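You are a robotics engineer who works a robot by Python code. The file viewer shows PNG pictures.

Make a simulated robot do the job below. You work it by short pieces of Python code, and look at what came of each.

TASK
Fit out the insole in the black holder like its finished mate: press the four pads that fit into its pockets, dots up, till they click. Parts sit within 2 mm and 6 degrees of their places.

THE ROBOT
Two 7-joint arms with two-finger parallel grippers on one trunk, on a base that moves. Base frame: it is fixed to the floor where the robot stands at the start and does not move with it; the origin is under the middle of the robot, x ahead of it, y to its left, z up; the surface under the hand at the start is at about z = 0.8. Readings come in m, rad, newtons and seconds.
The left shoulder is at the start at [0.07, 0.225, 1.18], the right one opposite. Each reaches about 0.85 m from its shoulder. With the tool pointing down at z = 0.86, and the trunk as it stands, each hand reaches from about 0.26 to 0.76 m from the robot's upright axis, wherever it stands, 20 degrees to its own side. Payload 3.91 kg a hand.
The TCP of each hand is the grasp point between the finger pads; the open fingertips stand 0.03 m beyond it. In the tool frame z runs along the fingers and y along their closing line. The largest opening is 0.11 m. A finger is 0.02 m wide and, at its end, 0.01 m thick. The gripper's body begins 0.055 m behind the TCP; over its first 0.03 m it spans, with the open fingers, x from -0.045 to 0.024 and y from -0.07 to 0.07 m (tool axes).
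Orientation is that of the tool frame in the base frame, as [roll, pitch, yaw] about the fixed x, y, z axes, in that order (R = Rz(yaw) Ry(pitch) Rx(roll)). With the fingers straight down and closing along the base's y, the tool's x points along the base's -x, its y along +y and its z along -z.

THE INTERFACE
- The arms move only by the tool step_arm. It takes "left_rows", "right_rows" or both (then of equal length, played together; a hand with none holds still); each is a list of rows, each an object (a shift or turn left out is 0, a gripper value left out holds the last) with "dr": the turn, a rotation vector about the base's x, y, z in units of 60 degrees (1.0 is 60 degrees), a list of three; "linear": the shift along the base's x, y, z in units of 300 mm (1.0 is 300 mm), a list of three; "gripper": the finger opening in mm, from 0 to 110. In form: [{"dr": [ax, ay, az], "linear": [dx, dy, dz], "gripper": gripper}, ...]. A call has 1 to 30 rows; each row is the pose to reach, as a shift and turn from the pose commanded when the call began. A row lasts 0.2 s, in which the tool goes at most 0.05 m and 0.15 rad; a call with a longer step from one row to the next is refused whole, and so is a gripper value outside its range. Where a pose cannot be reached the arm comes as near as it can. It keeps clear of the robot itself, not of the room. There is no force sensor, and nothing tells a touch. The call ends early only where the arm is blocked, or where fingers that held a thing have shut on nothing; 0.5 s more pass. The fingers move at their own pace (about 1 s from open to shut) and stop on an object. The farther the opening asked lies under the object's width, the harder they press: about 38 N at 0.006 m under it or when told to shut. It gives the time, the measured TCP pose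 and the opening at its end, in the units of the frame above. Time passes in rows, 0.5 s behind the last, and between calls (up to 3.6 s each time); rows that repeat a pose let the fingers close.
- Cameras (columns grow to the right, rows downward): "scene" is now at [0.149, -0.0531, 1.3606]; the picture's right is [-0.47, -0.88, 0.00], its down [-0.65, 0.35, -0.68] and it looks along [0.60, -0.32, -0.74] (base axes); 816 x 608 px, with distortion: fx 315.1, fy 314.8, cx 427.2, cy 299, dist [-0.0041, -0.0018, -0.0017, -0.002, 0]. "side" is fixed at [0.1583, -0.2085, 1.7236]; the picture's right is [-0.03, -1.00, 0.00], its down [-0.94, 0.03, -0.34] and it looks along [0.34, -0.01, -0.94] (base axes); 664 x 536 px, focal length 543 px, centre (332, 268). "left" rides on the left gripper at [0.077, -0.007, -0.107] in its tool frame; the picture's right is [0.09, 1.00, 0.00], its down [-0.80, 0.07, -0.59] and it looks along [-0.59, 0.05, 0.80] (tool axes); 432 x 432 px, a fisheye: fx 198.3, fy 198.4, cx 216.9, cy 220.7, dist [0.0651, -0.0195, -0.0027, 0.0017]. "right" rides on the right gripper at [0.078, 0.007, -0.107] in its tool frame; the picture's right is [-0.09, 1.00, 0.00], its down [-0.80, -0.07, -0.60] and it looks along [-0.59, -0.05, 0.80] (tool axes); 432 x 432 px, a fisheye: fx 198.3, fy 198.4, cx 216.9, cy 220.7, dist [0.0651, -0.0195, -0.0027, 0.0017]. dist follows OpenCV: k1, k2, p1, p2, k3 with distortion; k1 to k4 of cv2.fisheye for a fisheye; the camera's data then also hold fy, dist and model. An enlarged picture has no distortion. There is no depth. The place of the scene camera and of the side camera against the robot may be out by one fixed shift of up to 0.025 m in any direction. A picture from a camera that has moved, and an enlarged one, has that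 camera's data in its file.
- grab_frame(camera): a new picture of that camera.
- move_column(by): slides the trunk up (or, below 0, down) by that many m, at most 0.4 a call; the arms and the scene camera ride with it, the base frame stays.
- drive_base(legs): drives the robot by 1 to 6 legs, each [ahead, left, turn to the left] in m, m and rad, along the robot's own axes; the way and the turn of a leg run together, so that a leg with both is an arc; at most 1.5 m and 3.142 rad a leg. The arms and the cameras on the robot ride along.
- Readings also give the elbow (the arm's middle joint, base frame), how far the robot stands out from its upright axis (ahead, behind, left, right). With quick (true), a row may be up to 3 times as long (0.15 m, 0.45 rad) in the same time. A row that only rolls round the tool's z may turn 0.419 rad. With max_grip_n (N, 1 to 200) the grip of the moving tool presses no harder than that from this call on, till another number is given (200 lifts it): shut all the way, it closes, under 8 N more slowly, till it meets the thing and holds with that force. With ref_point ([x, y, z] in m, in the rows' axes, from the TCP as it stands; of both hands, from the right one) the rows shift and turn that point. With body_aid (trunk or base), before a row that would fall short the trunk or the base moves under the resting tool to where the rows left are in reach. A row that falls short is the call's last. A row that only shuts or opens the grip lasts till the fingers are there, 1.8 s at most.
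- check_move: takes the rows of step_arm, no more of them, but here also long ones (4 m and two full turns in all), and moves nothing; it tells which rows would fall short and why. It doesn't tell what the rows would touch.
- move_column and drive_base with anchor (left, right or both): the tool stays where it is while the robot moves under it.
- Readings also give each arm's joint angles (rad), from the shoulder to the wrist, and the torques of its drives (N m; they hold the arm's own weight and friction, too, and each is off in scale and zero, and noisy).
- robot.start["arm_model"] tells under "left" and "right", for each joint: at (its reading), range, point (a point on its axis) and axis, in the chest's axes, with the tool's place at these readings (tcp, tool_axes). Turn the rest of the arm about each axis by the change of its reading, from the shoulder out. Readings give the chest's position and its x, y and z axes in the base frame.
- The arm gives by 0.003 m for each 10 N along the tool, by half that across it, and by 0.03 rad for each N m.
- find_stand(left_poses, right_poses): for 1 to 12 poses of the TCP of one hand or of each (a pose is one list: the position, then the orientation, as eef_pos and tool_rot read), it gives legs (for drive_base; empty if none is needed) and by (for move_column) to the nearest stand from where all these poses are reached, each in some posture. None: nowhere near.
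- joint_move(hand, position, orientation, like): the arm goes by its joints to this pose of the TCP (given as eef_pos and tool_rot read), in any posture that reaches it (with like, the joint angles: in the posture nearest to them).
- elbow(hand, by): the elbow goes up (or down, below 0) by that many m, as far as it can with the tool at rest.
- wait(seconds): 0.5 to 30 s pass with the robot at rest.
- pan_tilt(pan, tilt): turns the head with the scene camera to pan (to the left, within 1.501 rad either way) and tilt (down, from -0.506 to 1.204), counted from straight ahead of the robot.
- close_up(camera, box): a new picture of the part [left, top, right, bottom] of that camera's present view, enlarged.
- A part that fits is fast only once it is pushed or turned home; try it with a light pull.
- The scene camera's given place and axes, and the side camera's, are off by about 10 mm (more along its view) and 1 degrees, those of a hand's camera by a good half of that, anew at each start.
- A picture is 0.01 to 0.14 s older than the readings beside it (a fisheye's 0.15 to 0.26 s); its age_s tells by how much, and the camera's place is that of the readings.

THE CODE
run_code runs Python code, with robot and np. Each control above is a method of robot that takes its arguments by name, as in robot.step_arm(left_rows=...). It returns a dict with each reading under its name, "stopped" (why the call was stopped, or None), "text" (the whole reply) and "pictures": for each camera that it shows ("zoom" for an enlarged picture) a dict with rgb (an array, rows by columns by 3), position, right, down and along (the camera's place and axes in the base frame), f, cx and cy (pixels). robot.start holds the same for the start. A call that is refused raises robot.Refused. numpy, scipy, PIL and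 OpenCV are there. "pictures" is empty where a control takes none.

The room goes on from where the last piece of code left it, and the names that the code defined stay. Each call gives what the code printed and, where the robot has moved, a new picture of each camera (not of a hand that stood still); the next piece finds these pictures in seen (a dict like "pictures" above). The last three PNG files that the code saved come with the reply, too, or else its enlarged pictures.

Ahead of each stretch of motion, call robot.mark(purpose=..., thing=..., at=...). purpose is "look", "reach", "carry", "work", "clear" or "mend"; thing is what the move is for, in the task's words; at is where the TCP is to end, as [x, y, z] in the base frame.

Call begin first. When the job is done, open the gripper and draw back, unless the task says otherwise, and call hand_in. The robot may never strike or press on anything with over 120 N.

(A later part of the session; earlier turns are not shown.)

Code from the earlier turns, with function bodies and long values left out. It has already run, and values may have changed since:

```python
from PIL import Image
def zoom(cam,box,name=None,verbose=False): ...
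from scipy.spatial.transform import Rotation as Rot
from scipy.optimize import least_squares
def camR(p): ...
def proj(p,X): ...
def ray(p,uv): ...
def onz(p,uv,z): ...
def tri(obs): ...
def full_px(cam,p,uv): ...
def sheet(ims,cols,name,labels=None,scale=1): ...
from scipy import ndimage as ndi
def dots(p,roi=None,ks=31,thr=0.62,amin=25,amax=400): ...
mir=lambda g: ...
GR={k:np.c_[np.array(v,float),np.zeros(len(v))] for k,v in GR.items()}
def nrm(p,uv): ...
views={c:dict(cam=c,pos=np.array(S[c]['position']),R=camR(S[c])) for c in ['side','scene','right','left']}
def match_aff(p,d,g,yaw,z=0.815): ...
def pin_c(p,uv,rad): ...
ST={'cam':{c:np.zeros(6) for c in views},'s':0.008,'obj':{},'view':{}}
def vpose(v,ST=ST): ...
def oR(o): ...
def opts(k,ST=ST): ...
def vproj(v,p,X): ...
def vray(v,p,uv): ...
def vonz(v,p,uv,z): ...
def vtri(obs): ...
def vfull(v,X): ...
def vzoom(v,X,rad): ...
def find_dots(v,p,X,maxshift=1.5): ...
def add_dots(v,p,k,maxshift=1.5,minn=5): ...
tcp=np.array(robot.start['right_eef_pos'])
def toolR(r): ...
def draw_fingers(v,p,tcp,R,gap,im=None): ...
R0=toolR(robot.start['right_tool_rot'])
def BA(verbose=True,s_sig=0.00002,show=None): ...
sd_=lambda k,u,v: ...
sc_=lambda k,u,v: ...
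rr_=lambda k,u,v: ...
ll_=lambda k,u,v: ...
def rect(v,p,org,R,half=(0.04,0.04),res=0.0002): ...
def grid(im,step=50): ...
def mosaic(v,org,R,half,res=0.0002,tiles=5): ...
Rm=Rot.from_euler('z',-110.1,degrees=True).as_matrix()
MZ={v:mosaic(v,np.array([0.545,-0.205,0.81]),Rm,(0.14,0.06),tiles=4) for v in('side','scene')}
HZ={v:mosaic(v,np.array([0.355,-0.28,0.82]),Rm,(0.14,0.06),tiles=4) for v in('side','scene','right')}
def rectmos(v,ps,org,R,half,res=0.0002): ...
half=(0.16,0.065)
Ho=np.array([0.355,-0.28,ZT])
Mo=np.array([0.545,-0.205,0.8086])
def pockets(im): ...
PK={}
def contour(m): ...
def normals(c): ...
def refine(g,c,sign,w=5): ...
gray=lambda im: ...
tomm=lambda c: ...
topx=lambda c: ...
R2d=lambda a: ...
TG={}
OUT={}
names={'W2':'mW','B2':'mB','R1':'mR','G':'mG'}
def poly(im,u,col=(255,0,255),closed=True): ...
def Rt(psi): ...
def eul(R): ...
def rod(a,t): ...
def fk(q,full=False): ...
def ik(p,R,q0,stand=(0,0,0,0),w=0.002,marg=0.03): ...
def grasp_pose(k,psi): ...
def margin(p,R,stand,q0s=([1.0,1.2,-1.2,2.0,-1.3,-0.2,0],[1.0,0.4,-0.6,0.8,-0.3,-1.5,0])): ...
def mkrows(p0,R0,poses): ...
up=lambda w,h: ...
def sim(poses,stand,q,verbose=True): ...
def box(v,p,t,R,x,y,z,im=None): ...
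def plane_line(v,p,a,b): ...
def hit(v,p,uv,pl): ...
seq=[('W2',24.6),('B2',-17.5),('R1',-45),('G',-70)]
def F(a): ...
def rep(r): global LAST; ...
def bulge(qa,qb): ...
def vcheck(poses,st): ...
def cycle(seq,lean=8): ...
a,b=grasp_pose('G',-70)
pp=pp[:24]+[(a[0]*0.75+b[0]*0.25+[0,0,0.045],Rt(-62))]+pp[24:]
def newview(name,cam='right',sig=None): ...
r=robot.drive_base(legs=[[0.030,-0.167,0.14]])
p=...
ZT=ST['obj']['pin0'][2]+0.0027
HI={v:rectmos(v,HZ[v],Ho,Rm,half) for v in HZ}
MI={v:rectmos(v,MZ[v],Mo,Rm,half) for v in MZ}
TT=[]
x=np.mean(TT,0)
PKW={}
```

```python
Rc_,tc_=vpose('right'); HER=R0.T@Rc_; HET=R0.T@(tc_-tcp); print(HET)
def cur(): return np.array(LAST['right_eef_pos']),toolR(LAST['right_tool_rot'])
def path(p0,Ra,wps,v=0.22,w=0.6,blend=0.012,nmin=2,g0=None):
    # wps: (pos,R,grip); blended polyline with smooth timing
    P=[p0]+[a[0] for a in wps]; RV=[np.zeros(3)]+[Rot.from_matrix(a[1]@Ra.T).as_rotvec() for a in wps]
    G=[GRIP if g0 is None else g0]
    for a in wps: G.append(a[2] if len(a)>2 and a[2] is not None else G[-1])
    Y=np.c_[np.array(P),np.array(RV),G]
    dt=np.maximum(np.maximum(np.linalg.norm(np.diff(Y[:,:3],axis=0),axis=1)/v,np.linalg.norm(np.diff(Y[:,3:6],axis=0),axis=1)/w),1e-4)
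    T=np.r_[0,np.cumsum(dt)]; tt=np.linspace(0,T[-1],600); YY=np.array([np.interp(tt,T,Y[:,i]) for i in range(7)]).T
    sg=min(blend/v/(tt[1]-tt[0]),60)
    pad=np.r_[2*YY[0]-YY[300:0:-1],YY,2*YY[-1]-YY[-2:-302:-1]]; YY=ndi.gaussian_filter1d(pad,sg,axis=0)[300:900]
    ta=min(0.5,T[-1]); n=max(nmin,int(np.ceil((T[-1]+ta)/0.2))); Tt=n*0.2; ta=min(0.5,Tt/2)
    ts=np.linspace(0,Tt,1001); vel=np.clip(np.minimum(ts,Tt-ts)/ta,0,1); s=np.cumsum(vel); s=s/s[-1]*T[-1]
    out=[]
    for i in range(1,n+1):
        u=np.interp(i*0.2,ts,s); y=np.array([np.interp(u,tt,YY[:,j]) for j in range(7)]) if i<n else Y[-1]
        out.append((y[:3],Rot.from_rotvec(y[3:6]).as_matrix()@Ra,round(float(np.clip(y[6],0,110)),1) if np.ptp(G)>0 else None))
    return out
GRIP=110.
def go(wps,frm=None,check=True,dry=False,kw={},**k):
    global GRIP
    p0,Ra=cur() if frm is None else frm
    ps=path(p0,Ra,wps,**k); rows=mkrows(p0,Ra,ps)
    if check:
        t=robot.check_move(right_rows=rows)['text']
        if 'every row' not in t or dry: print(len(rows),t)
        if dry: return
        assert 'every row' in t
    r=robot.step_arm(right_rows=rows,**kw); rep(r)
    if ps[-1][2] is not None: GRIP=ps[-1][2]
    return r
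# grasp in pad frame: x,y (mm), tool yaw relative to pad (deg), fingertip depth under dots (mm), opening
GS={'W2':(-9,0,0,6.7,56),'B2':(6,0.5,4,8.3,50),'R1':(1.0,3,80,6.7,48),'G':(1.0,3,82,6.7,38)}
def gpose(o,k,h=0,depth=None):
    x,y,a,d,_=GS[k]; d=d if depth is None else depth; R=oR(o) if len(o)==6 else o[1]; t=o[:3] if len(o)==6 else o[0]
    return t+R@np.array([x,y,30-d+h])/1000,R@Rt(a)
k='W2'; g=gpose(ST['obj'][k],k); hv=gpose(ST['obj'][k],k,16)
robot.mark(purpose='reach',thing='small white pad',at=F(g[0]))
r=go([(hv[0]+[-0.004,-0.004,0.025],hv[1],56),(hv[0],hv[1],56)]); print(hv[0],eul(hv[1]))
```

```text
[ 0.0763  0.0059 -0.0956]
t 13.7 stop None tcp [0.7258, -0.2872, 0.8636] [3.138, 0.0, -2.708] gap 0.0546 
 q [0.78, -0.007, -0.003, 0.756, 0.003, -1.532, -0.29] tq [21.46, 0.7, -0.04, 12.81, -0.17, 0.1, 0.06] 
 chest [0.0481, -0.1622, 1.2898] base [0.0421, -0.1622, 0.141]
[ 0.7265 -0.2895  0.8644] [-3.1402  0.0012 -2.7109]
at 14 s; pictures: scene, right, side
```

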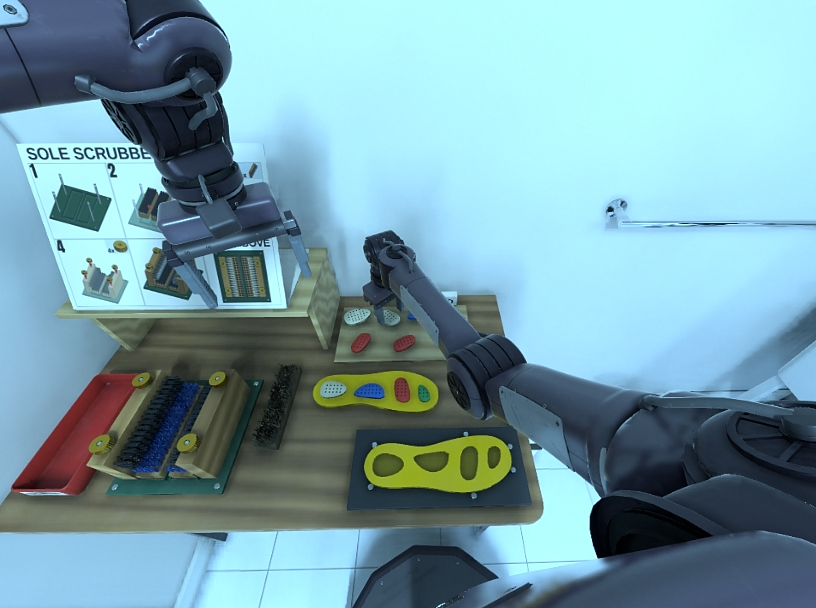

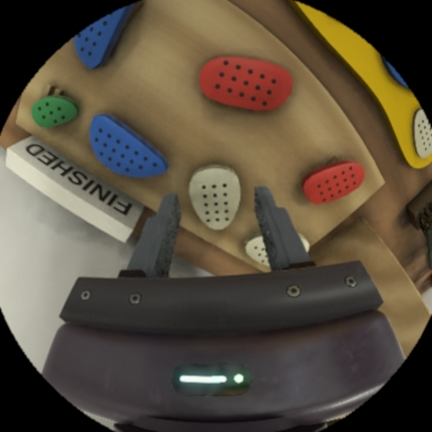

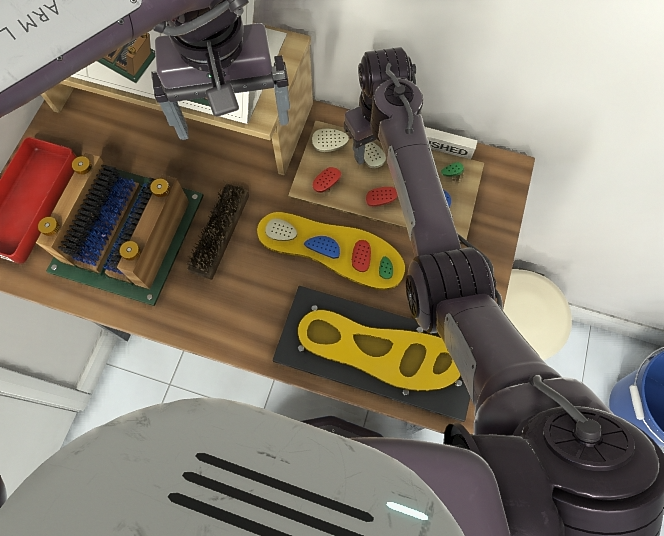

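```python
VN=[2]
def nv():
    VN[0]+=1; v='v%d'%VN[0]; newview(v); return v
def tool(v):
    R,t=vpose(v); Rr=R@HER.T; return t-Rr@HET,Rr
def loc_dots(v,keys):
    ob=[];pics={}
    for k in keys:
        p=vzoom(v,ST['obj'][k][:3],0.036); pics[k]=p; b=find_dots(v,p,opts(k),0.6)
        if b is None or len(b[1])<5: print(k,'none'); continue
        ob.append((k,p,opts(k)[b[1]],b[2]))
    def f(x):
        ST['view'][v]=x; return np.concatenate([(vproj(v,p,X)-u).ravel()/0.3 for k,p,X,u in ob]+[x/([.003]*3+[.005]*3)])
    s=least_squares(f,np.zeros(6),x_scale=0.001,loss='soft_l1'); f(s.x)
    print(v,'corr',(s.x[:3]*1000).round(2),np.degrees(s.x[3:]).round(2),[(k,len(X),round(float(np.sqrt(((vproj(v,p,X)-u)**2).mean())),2)) for k,p,X,u in ob])
    return pics
def dpose(a,b): return ((b[0]-a[0])*1000).round(2),np.degrees(Rot.from_matrix(b[1]@a[1].T).as_rotvec()).round(2)
v=nv(); pics=loc_dots(v,['W2','R2','B1','R1']); T=tool(v); print('to grasp',dpose(T,g),'reading->true',dpose(cur(),T))
p=vzoom(v,T[0]+T[1][:,2]*0.03,0.042)
sheet([draw_fingers(v,p,T[0],T[1],LAST['right_finger_gap']+0.0012)],1,'x',scale=2)
```

```text
v3 corr [ 1.24 -0.2   2.98] [-0.02  0.23 -0.02] [('W2', 15, 0.09), ('R2', 15, 0.16), ('B1', 17, 0.14), ('R1', 15, 0.06)]
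to grasp (array([  0.25,  -1.15, -17.01]), array([-0.25, -0.29, -0.18])) reading->true (array([ 0.46, -1.18,  1.8 ]), array([0.02, 0.11, 0.01]))
at 14 s; pictures: x.png
```

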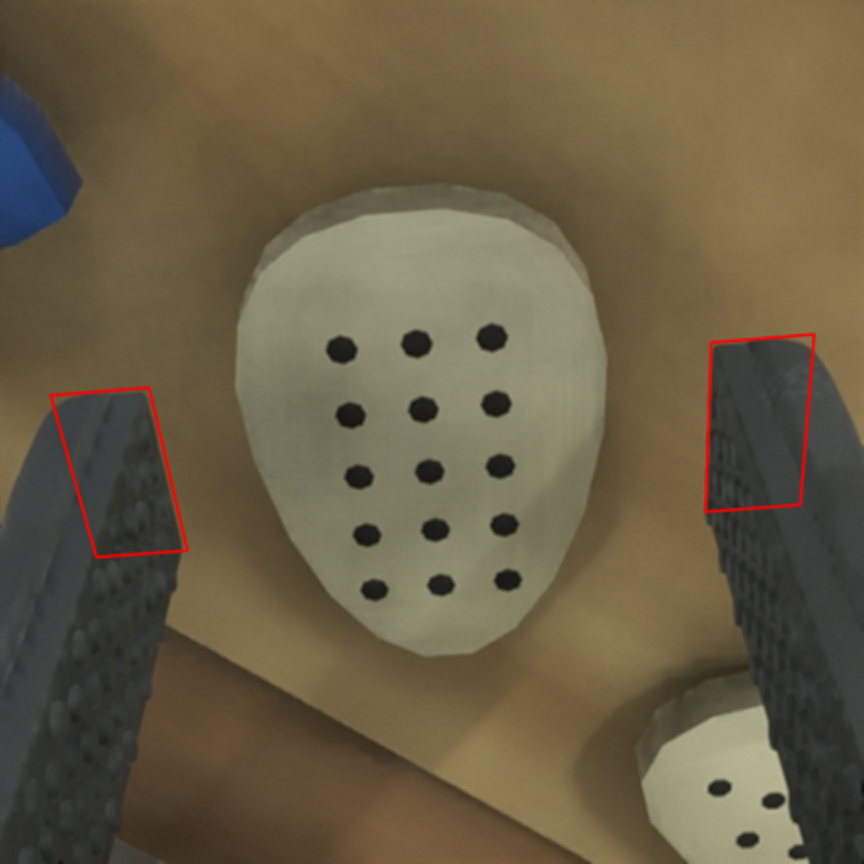

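```python
p=vzoom('side',T[0]+T[1][:,2]*0.03,0.06)
newview('s2',cam='scene'); loc_dots('s2',['mW','mB','mR','mG','R1','R2','W1'])
p2=vzoom('s2',T[0]+T[1][:,2]*0.03,0.06)
newview('l2',cam='left'); loc_dots('l2',['mW','mB','mR','R1','W1'])
p3=vzoom('l2',T[0]+T[1][:,2]*0.03,0.045)
sheet([draw_fingers(a,b,T[0],T[1],LAST['right_finger_gap']+0.0012) for a,b in(('side',p),('s2',p2),('l2',p3))],3,'x')
```

```text
s2 corr [ 1.12 -0.98  0.04] [ 0.01 -0.    0.02] [('mW', 15, 0.06), ('mB', 17, 0.15), ('mR', 15, 0.09), ('mG', 7, 0.15), ('R1', 15, 0.11), ('R2', 15, 0.07), ('W1', 27, 0.06)]
l2 corr [-0.11 -0.09  0.04] [-0.18  0.02  0.03] [('mW', 15, 0.07), ('mB', 17, 0.08), ('mR', 15, 0.07), ('R1', 15, 0.1), ('W1', 23, 0.07)]
at 14 s; pictures: none, as the robot has not moved
```

View /workdir/runs/start0/x.png

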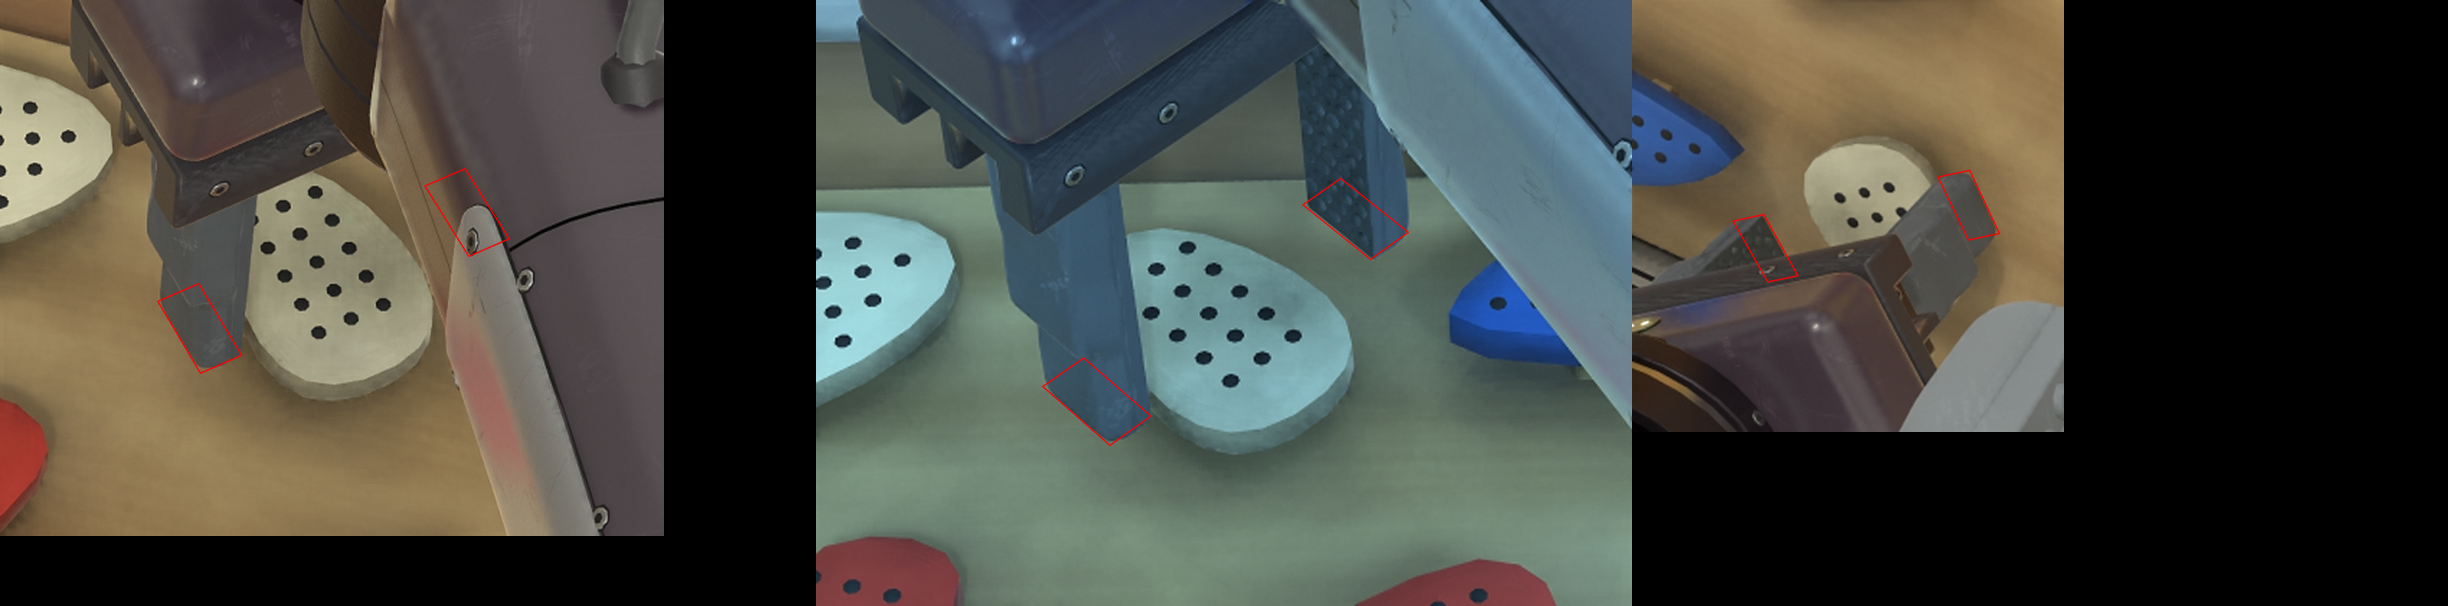

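```python
r=go([g],frm=T,v=0.05)
v=nv(); loc_dots(v,['W2','R2','B1','R1']); T=tool(v); print('to grasp',dpose(T,g),'reading->true',dpose(cur(),T))
p=vzoom(v,T[0]+T[1][:,2]*0.03,0.042)
sheet([draw_fingers(v,p,T[0],T[1],LAST['right_finger_gap']+0.0012)],1,'x',scale=1.5)
```

```text
t 14.9 stop None tcp [0.7253, -0.2892, 0.8477] [-3.138, 0.005, -2.707] gap 0.0546 
 q [0.787, -0.005, -0.005, 0.696, 0.002, -1.473, -0.288] tq [21.58, 0.4, -0.15, 12.51, -0.12, -0.04, 0.06] 
 chest [0.0482, -0.1622, 1.2898] base [0.0421, -0.1622, 0.141]
v4 corr [ 0.59 -0.92  1.78] [-0.04  0.15 -0.12] [('W2', 15, 0.08), ('R2', 15, 0.09), ('B1', 17, 0.07), ('R1', 15, 0.05)]
to grasp (array([0.18, 0.98, 0.07]), array([-0.08,  0.1 , -0.18])) reading->true (array([ 1.04, -1.3 ,  0.63]), array([ 0.1 ,  0.15, -0.04]))
at 15 s; pictures: scene, right, side, x.png
```

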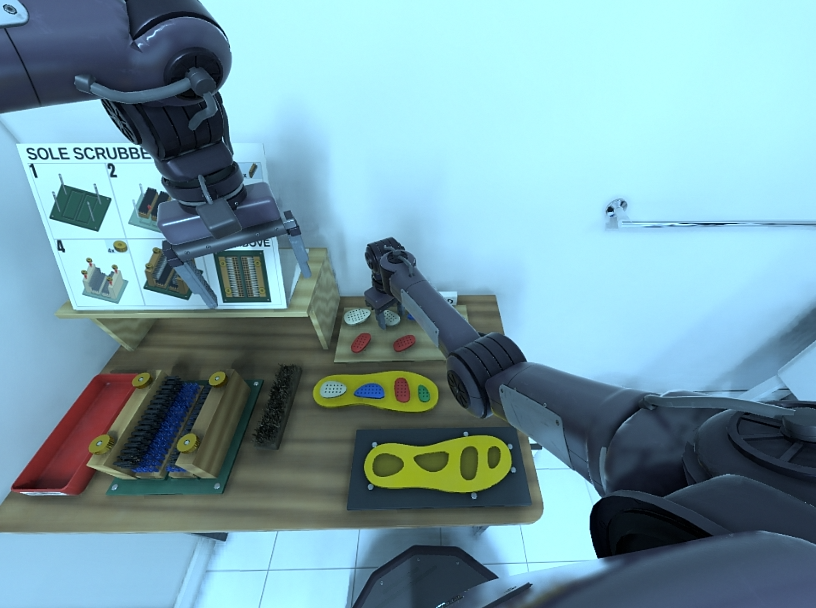

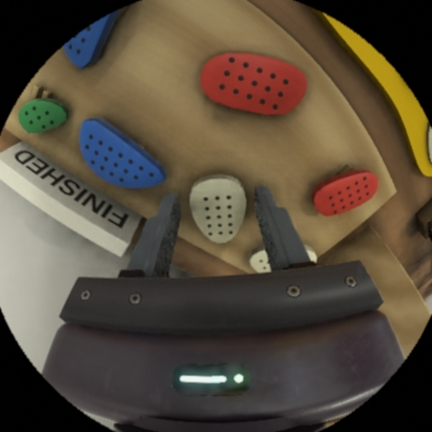

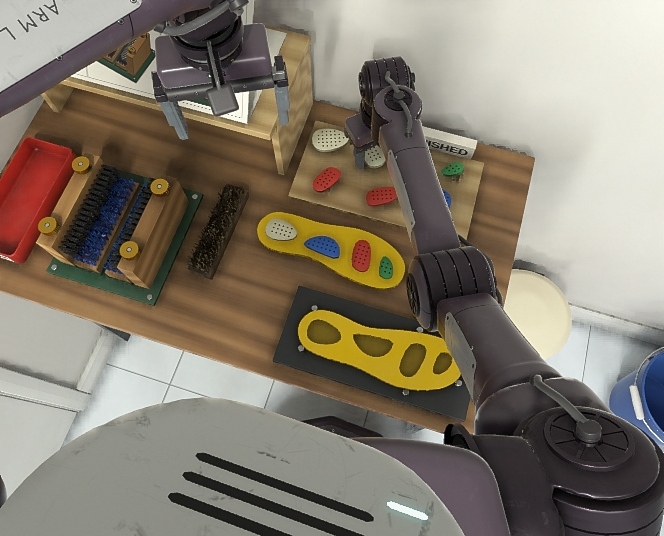

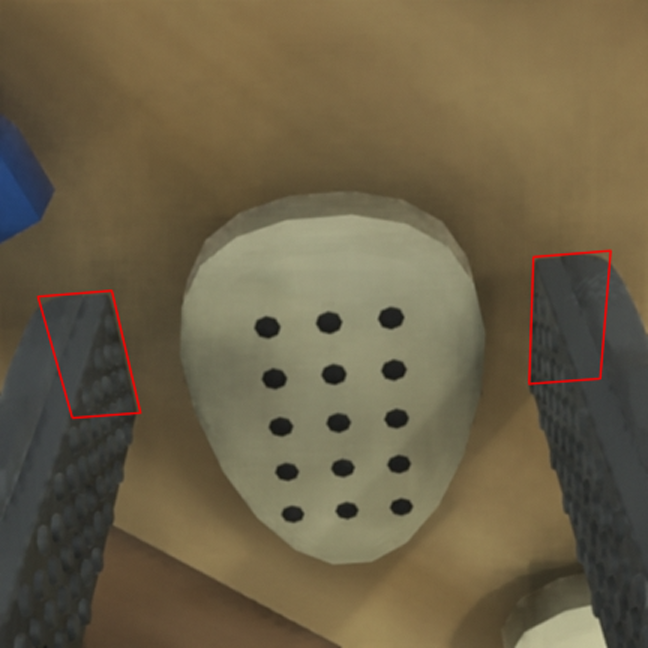

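```python
def grip(mm,n=None):
    global GRIP
    kw={} if n is None else {'max_grip_n':n}
    r=robot.step_arm(right_rows=[{'gripper':float(mm)}],**kw); GRIP=mm; rep(r); return r
def padpose(v,k,guess,maxshift=0.6,extra=()):
    t,R=guess; ob=[]
    for vv in (v,)+tuple(extra):
        p=vzoom(vv,t,0.036); X=t+(GR[k]*0.008)@R.T; b=find_dots(vv,p,X,maxshift)
        if b is not None and len(b[1])>=4: ob.append((vv,p,b[1],b[2]))
    def f(x):
        X=t+x[:3]+(GR[k]*0.008)@(Rot.from_rotvec(x[3:]).as_matrix()@R).T
        return np.concatenate([(vproj(vv,p,X[i])-u).ravel() for vv,p,i,u in ob])
    s=least_squares(f,np.zeros(6),x_scale=0.001,loss='cauchy',f_scale=0.5)
    print(k,'dots',[len(o[2]) for o in ob],'rms',np.sqrt((s.fun**2).mean()).round(2))
    return (t+s.x[:3],Rot.from_rotvec(s.x[3:]).as_matrix()@R),ob[0][1]
def mul(a,b): return a[0]+a[1]@b[0],a[1]@b[1]
def inv(a): return -a[1].T@a[0],a[1].T
def op(o): return o[:3].copy(),oR(o)
def nominal_inhand(k): return inv(gpose((np.zeros(3),np.eye(3)),k))
def inhand(v,k,guess=None):
    T=tool(v); P,p=padpose(v,k,mul(T,nominal_inhand(k) if guess is None else guess)); H=mul(inv(T),P)
    print('in hand vs nominal (tool axes)',dpose(nominal_inhand(k),H)); return H,P,p
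grip(0,15)
v=nv(); loc_dots(v,['R2','B1','R1']); H,P,p=inhand(v,k)
sheet([p['rgb']],1,'x',scale=1.5)
```

```text
t 16.5 stop None tcp [0.7256, -0.2893, 0.8482] [-3.134, 0.001, -2.711] gap 0.0391 
 q [0.792, -0.003, -0.014, 0.689, 0.005, -1.473, -0.284] tq [21.22, 0.69, 0.02, 12.6, -0.18, -0.02, 0.05] 
 chest [0.0482, -0.1622, 1.2898] base [0.0421, -0.1622, 0.141]
v5 corr [-0.79 -0.59  1.2 ] [ 0.01 -0.01 -0.09] [('R2', 15, 0.04), ('B1', 17, 0.05), ('R1', 15, 0.05)]
W2 dots [15] rms 0.06
in hand vs nominal (tool axes) (array([-0.65,  0.06, -0.96]), array([ 0.44, -0.8 , -1.1 ]))
at 17 s; pictures: scene, right, side, x.png
```

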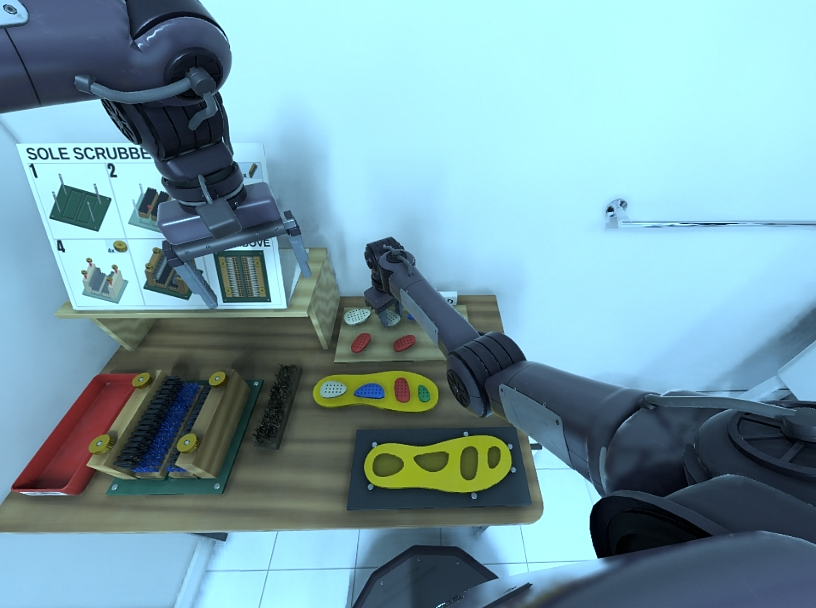

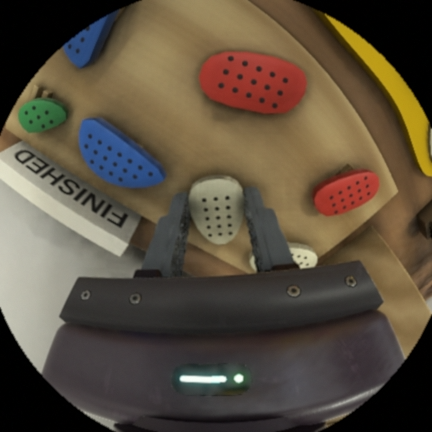

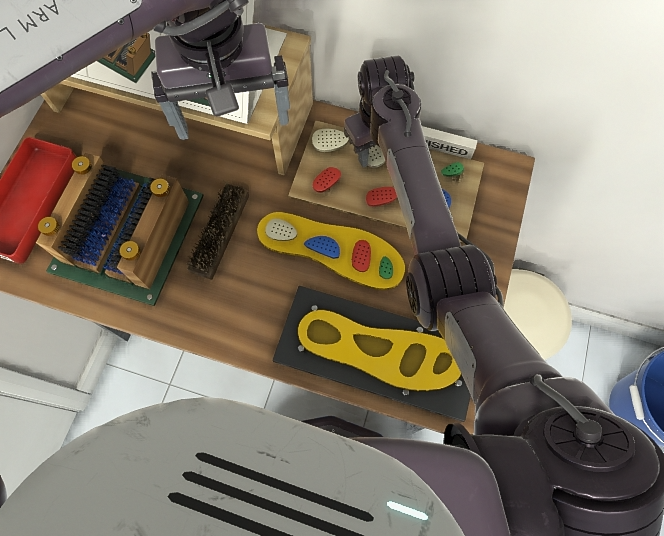

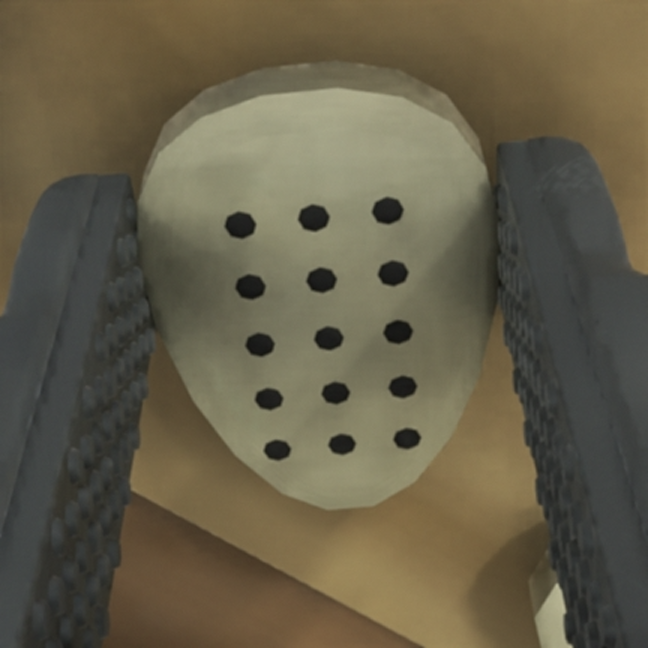

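```python
print('pad moved',dpose(op(ST['obj'][k]),P))
def place(k,H,h):
    t,R=op(TG[k]); return mul((t+[0,0,h/1000],R),inv(H))
def mixR(a,b,s): return Rot.from_rotvec(Rot.from_matrix(b@a.T).as_rotvec()*s).as_matrix()@a
T=tool(v); e=place(k,H,12)
robot.mark(purpose='carry',thing='small white pad',at=F(place(k,H,3)[0]))
r=go([(T[0]+[0,0,0.03],T[1]),(T[0]*0.85+e[0]*0.15+[0,0,0.04],mixR(T[1],e[1],0.10)),(e[0]+[0,0,0.022],e[1]),e],frm=T,w=0.68,v=0.15)
def loc_pockets(v,keys,verbose=True,save=True):
    pics={kk:vzoom(v,TG[kk][:3]-[0,0,0.005],0.042) for kk in keys}; G_={kk:gray(p['rgb']) for kk,p in pics.items()}
    x=ST['view'][v].copy()
    for wmm in(4,1.5,0.7):
        ob=[]
        for kk,p in pics.items():
            X=PKW[kk][::4]; u=vproj(v,p,X); n=normals(u); R,t=vpose(v); sc=p['f']/((X.mean(0)-t)@R)[2]/1000; w=max(wmm*sc,2.5)
            Hh,W=G_[kk].shape; s=np.arange(-w,w+.01,0.1); Pp=u[:,None]+n[:,None]*s[None,:,None]
            val=ndi.map_coordinates(G_[kk],[Pp[...,1],Pp[...,0]],order=3); d=np.gradient(val,axis=1); j=d.argmax(1); e=u+n*s[j][:,None]
            col=lambda q:np.array([ndi.map_coordinates(p['rgb'][...,c].astype(float),[q[:,1],q[:,0]],order=1) for c in range(3)]).T
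            co,ci=col(e+n*3),col(e-n*3); yel=lambda c:(c[:,2]<0.55*c[:,1])&(c[:,1]>0.6*c[:,0])&(c[:,0]>0.7*c[:,1])
            ok=(u[:,0]>w+4)&(u[:,0]<W-w-4)&(u[:,1]>w+4)&(u[:,1]<Hh-w-4)&yel(co)&yel(ci)&(co[:,:2].sum(1)>1.2*ci[:,:2].sum(1))&(j>0)&(j<len(s)-1)
            if ok.sum()>5: ob.append((kk,p,X[ok],e[ok],n[ok]))
        def f(x):
            ST['view'][v]=x; return np.concatenate([((vproj(v,p,X)-e)*n).sum(1)/0.6 for kk,p,X,e,n in ob]+[x/([.003]*3+[.003]*3)])
        sol=least_squares(f,x,x_scale=0.001,loss='soft_l1' if wmm>2 else 'cauchy'); x=sol.x; f(x)
    if verbose: print(v,'corr',(x[:3]*1000).round(2),np.degrees(x[3:]).round(2),[(kk,len(X),round(float(np.median(abs(((vproj(v,p,X)-e)*n).sum(1)))),2)) for kk,p,X,e,n in ob])
    return pics
v=nv(); pics=loc_pockets(v,['W2']); H,P,p=inhand(v,k,H); print('pad to target',dpose(P,op(TG[k])))
sheet([poly(pics[kk]['rgb'].copy(),vproj(v,pics[kk],PKW[kk])) for kk in pics]+[p['rgb']],2,'x',scale=1.5)
```

```text
pad moved (array([ 0.94, -0.03,  0.17]), array([-0.38, -1.04,  1.16]))
t 22.7 stop None tcp [0.3879, -0.1758, 0.8584] [3.136, -0.01, 1.221] gap 0.0391 
 q [-0.115, 0.192, -0.665, 1.993, 0.36, -1.784, 2.396] tq [6.63, -2.08, 0.37, 12.26, -0.14, 0.11, 0.08] 
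 chest [0.0467, -0.1618, 1.2901] base [0.0421, -0.1622, 0.141]
v6 corr [1.1  0.04 1.37] [-0.01 -0.    0.01] [('W2', 60, 0.06)]
W2 dots [15] rms 0.05
in hand vs nominal (tool axes) (array([-0.97,  0.09, -0.24]), array([ 0.42,  1.7 , -1.23]))
pad to target (array([  0.3 ,  -0.18, -10.76]), array([-2.07,  0.67, -0.26]))
at 23 s; pictures: scene, right, side, x.png
```

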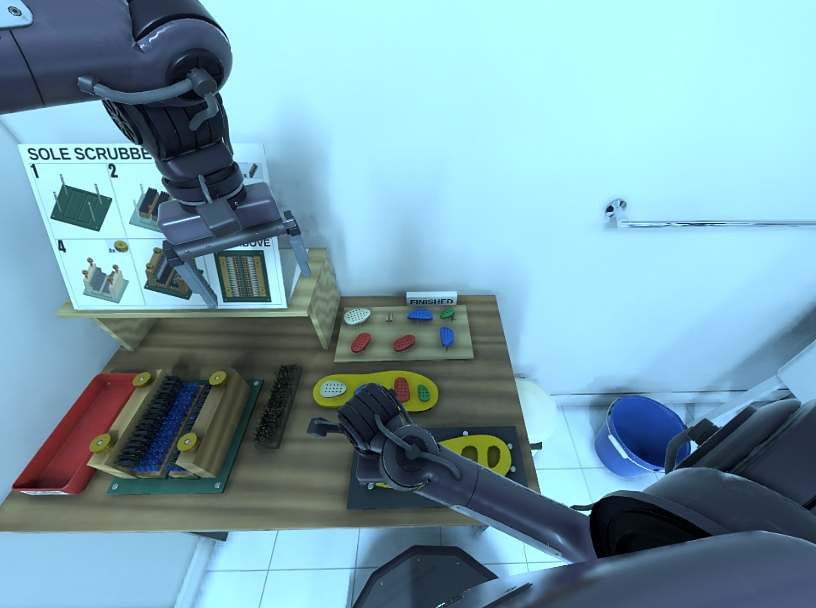

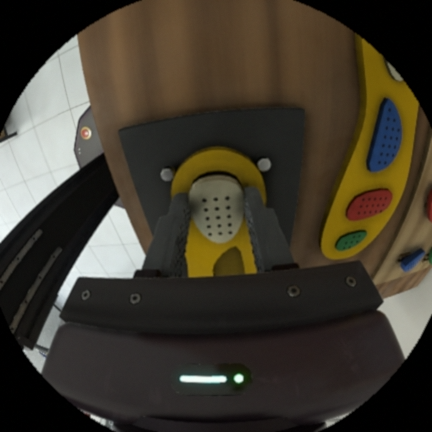

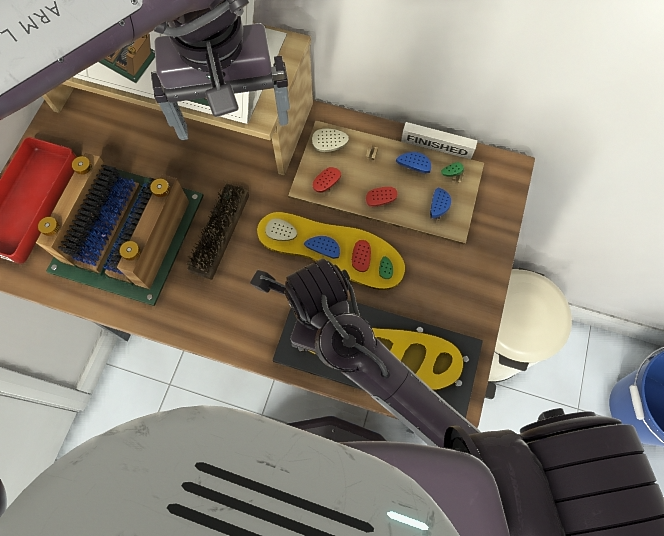

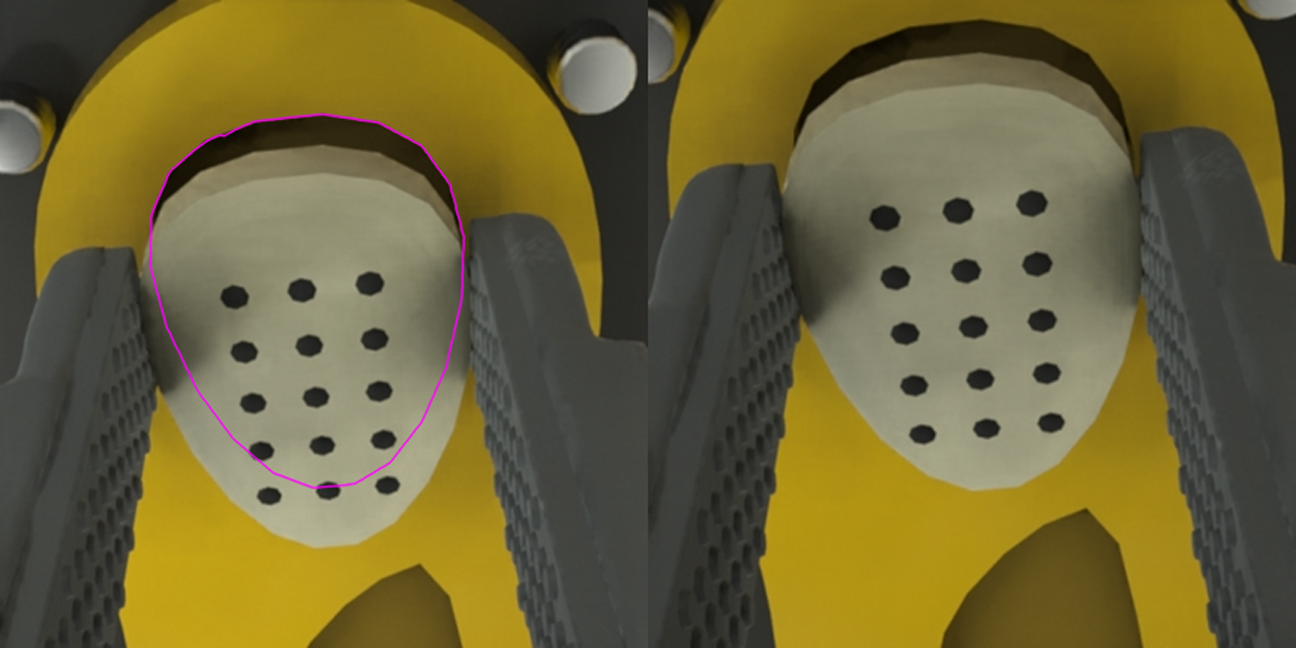

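```python
def loc(v,pk=(),dk=(),verbose=True):
    pics={};od=[]
    for kk in dk:
        try: p=vzoom(v,ST['obj'][kk][:3],0.036)
        except Exception as ex: continue
        try: b=find_dots(v,p,opts(kk),0.6)
        except Exception as ex: continue
        if b is not None and len(b[1])>=5: od.append((kk,p,opts(kk)[b[1]],b[2]))
    for kk in pk:
        try: pics[kk]=vzoom(v,TG[kk][:3]-[0,0,0.005],0.042)
        except Exception as ex: pass
    G_={kk:gray(p['rgb']) for kk,p in pics.items()}; x=ST['view'][v].copy()
    for wmm in(3,1.5,0.7):
        ob=[]
        for kk,p in pics.items():
            X=PKW[kk][::4]; u=vproj(v,p,X); n=normals(u); R,t=vpose(v); sc=p['f']/((X.mean(0)-t)@R)[2]/1000; w=max(wmm*sc,2.5)
            Hh,W=G_[kk].shape; s=np.arange(-w,w+.01,0.1); Pp=u[:,None]+n[:,None]*s[None,:,None]
            val=ndi.map_coordinates(G_[kk],[Pp[...,1],Pp[...,0]],order=3); d=np.gradient(val,axis=1); j=d.argmax(1); e=u+n*s[j][:,None]
            col=lambda q:np.array([ndi.map_coordinates(p['rgb'][...,c].astype(float),[q[:,1],q[:,0]],order=1) for c in range(3)]).T
            co,ci=col(e+n*3),col(e-n*3); yel=lambda c:(c[:,2]<0.55*c[:,1])&(c[:,1]>0.6*c[:,0])&(c[:,0]>0.7*c[:,1])
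            ok=(u[:,0]>w+4)&(u[:,0]<W-w-4)&(u[:,1]>w+4)&(u[:,1]<Hh-w-4)&yel(co)&yel(ci)&(co[:,:2].sum(1)>1.2*ci[:,:2].sum(1))&(j>0)&(j<len(s)-1)
            if ok.sum()>5: ob.append((kk,p,X[ok],e[ok],n[ok]))
        def f(x):
            ST['view'][v]=x; return np.concatenate([((vproj(v,p,X)-e)*n).sum(1)/0.5 for kk,p,X,e,n in ob]+[(vproj(v,p,X)-u).ravel()/0.5 for kk,p,X,u in od]+[x/([.003]*3+[.003]*3)])
        sol=least_squares(f,x,x_scale=0.001,loss='soft_l1' if wmm>2 else 'cauchy'); x=sol.x; f(x)
    if verbose: print(v,'corr',(x[:3]*1000).round(2),np.degrees(x[3:]).round(2),[('p'+kk,len(X),round(float(np.median(abs(((vproj(v,p,X)-e)*n).sum(1)))),2)) for kk,p,X,e,n in ob],[(kk,len(X),round(float(np.median(abs(vproj(v,p,X)-u))),2)) for kk,p,X,u in od])
    return pics
pics=loc(v,['W2','B2'],['mB','mR','mG']); H,P,p=inhand(v,k,H); print('pad to target',dpose(P,op(TG[k])))
def tipz(T,gap):
    return ((T[0]+np.array([[a*.01,b*(gap/2+c),.03] for a in(-1,1) for b in(-1,1) for c in (0.003,)])@T[1].T)[:,2]-ZT)*1000
print(tipz(place(k,H,2.5),0.04))
sheet([p['rgb']],1,'x',scale=.5)
```

```text
v6 corr [ 0.83 -0.39  1.33] [ 0.13 -0.14 -0.04] [('pW2', 60, 0.12), ('pB2', 116, 0.1)] [('mB', 17, 0.08), ('mR', 15, 0.15), ('mG', 7, 0.24)]
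W2 dots [15] rms 0.04
in hand vs nominal (tool axes) (array([-0.99,  0.1 , -0.27]), array([ 0.46,  1.69, -1.23]))
pad to target (array([  0.34,  -0.05, -10.48]), array([-2.21,  0.77, -0.2 ]))
[0.694  1.0788 0.105  0.4898]
at 23 s; pictures: x.png
```

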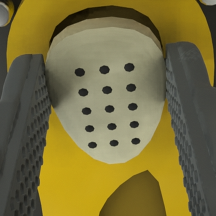

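```python
def look(k,pk,dk,H,save=True):
    v=nv(); pics=loc(v,pk,dk); H,P,p=inhand(v,k,H); print('pad to target',dpose(P,op(TG[k])),'tips above insole',tipz(tool(v),LAST['right_finger_gap']).round(1))
    if save:
        q=vzoom(v,TG[k][:3]-[0,0,0.003],0.042); sheet([q['rgb']],1,'x',scale=1.6)
    return v,H,P
r=go([place(k,H,6.2)],frm=tool(v),v=0.03)
v,H,P=look(k,['W2','B2'],['mB','mR','mG'],H)
```

```text
t 23.6 stop None tcp [0.3916, -0.176, 0.8554] [3.138, 0.035, 1.212] gap 0.0391 
 q [-0.077, 0.197, -0.695, 1.96, 0.356, -1.817, 2.433] tq [6.14, -1.47, 0.15, 12.49, -0.02, 0.08, 0.12] 
 chest [0.047, -0.1617, 1.2901] base [0.0421, -0.1622, 0.141]
v7 corr [ 1.79 -0.24  1.15] [ 0.12 -0.12 -0.11] [('pW2', 44, 0.13), ('pB2', 116, 0.05)] [('mB', 17, 0.09), ('mR', 15, 0.11), ('mG', 7, 0.27)]
W2 dots [15] rms 0.05
in hand vs nominal (tool axes) (array([-0.97,  0.09, -0.25]), array([ 0.44,  1.7 , -1.23]))
pad to target (array([-1.47, -0.27, -6.9 ]), array([-0.03, -0.2 ,  0.28])) tips above insole [5.2 5.4 4.6 4.8]
at 24 s; pictures: scene, right, side, x.png
```

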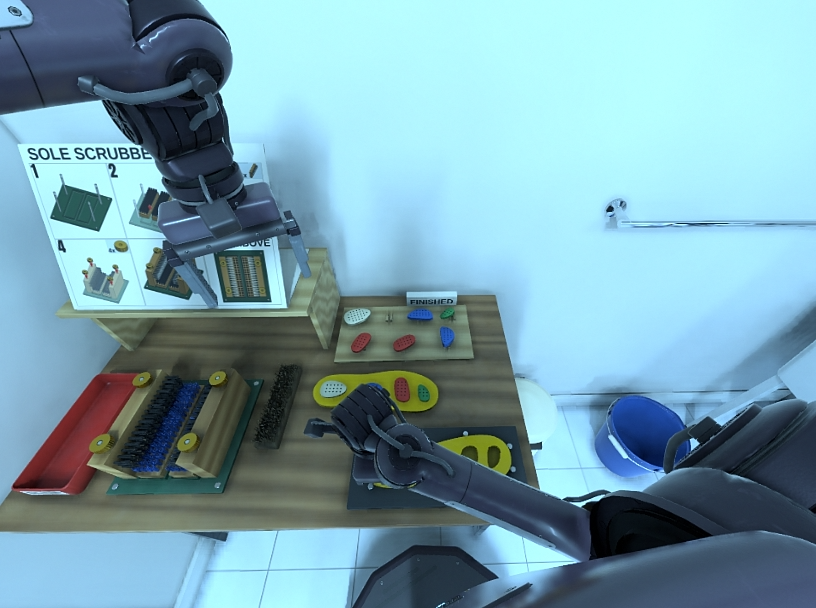

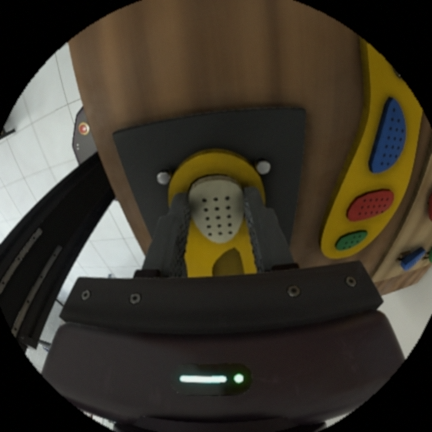

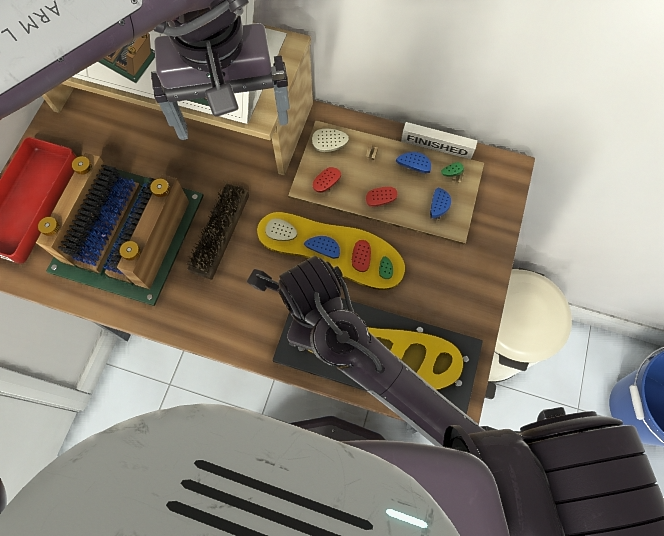

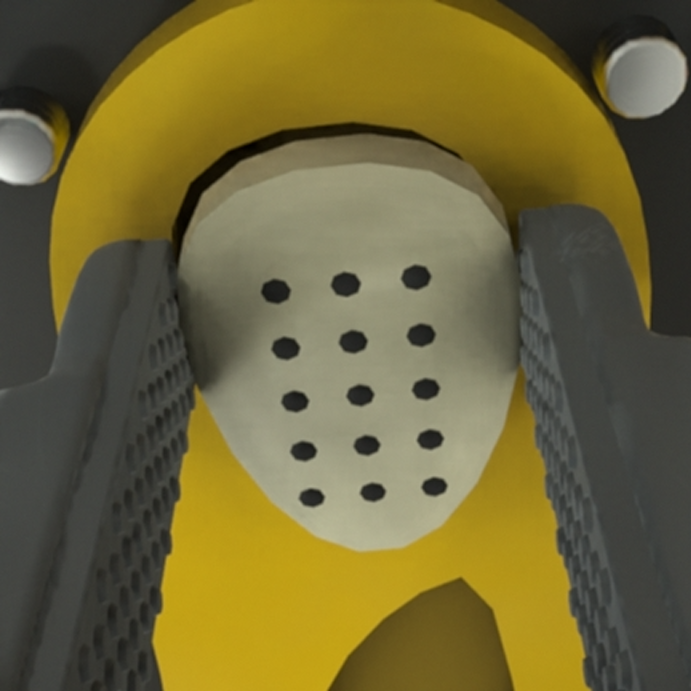

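```python
def shift(d,dr=(0,0,0),v=0.02,**k):
    T=cur(); return go([(T[0]+np.array(d)/1000,Rot.from_rotvec(np.radians(dr)).as_matrix()@T[1])],frm=T,v=v,**k)
r=shift([-1.4,-0.27,-1.2])
v,H,P=look(k,['W2','B2'],['mB','mR','mG'],H)
```

```text
t 24.2 stop None tcp [0.3903, -0.1771, 0.8538] [3.138, 0.033, 1.212] gap 0.0391 
 q [-0.082, 0.199, -0.695, 1.96, 0.358, -1.81, 2.431] tq [6.06, -1.44, 0.58, 12.59, -0.04, 0.08, 0.04] 
 chest [0.0468, -0.1617, 1.2901] base [0.0421, -0.1622, 0.141]
v8 corr [1.14 0.04 2.53] [ 0.06 -0.1  -0.05] [('pW2', 53, 0.12), ('pB2', 115, 0.1)] [('mB', 17, 0.13), ('mR', 15, 0.07), ('mG', 7, 0.1)]
W2 dots [15] rms 0.05
in hand vs nominal (tool axes) (array([-0.96,  0.09, -0.24]), array([ 0.43,  1.71, -1.22]))
pad to target (array([-0.29,  0.06, -6.13]), array([ 0.02, -0.16,  0.29])) tips above insole [4.4 4.7 3.8 4.1]
at 24 s; pictures: scene, side, x.png
```

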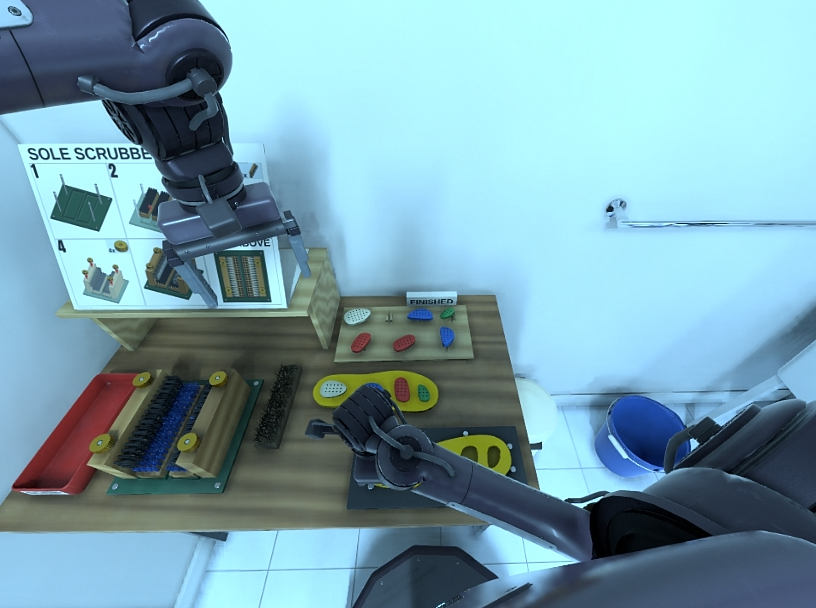

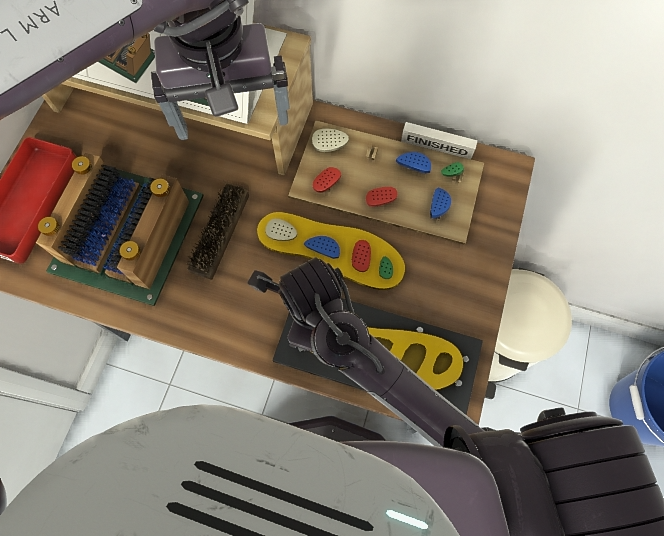

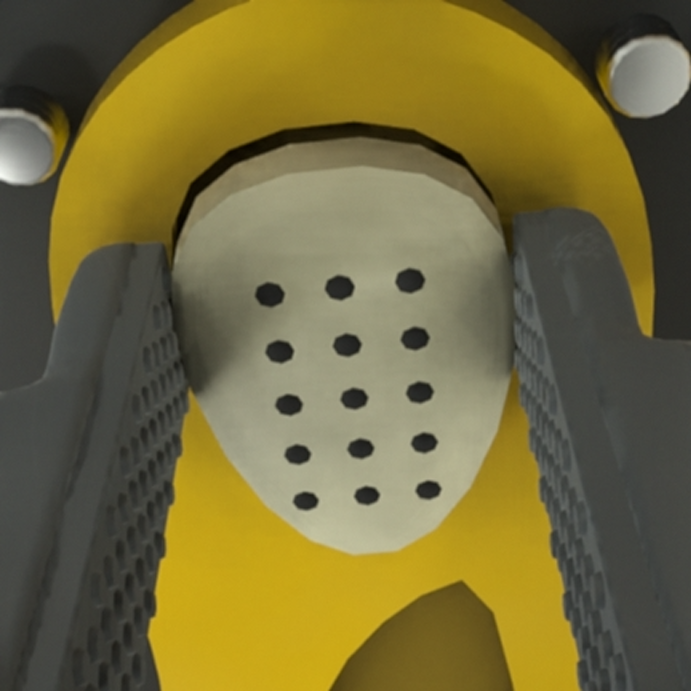

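```python
r=shift([-0.3,0.05,-3.7],dr=(0,0,0.2),v=0.012)
v,H,P=look(k,['W2','B2'],['mB','mR','mG'],H)
```

```text
t 25.2 stop None tcp [0.3888, -0.1774, 0.8521] [3.139, 0.035, 1.214] gap 0.0391 
 q [-0.084, 0.199, -0.696, 1.953, 0.358, -1.805, 2.431] tq [5.42, -1.4, 0.81, 10.94, 0.01, 0.18, 0.05] 
 chest [0.0466, -0.1617, 1.2902] base [0.0421, -0.1622, 0.141]
v9 corr [ 2.12 -1.15  0.96] [ 0.02 -0.11 -0.14] [('pW2', 55, 0.15), ('pB2', 111, 0.07)] [('mB', 16, 0.04), ('mR', 15, 0.25), ('mG', 7, 0.26)]
W2 dots [15] rms 0.06
in hand vs nominal (tool axes) (array([-0.85,  0.09, -0.54]), array([ 0.47,  0.63, -1.17]))
pad to target (array([ 0.3 ,  1.23, -4.05]), array([ 1.12, -0.65,  0.36])) tips above insole [2.1 2.3 1.4 1.6]
at 25 s; pictures: scene, side, x.png
```

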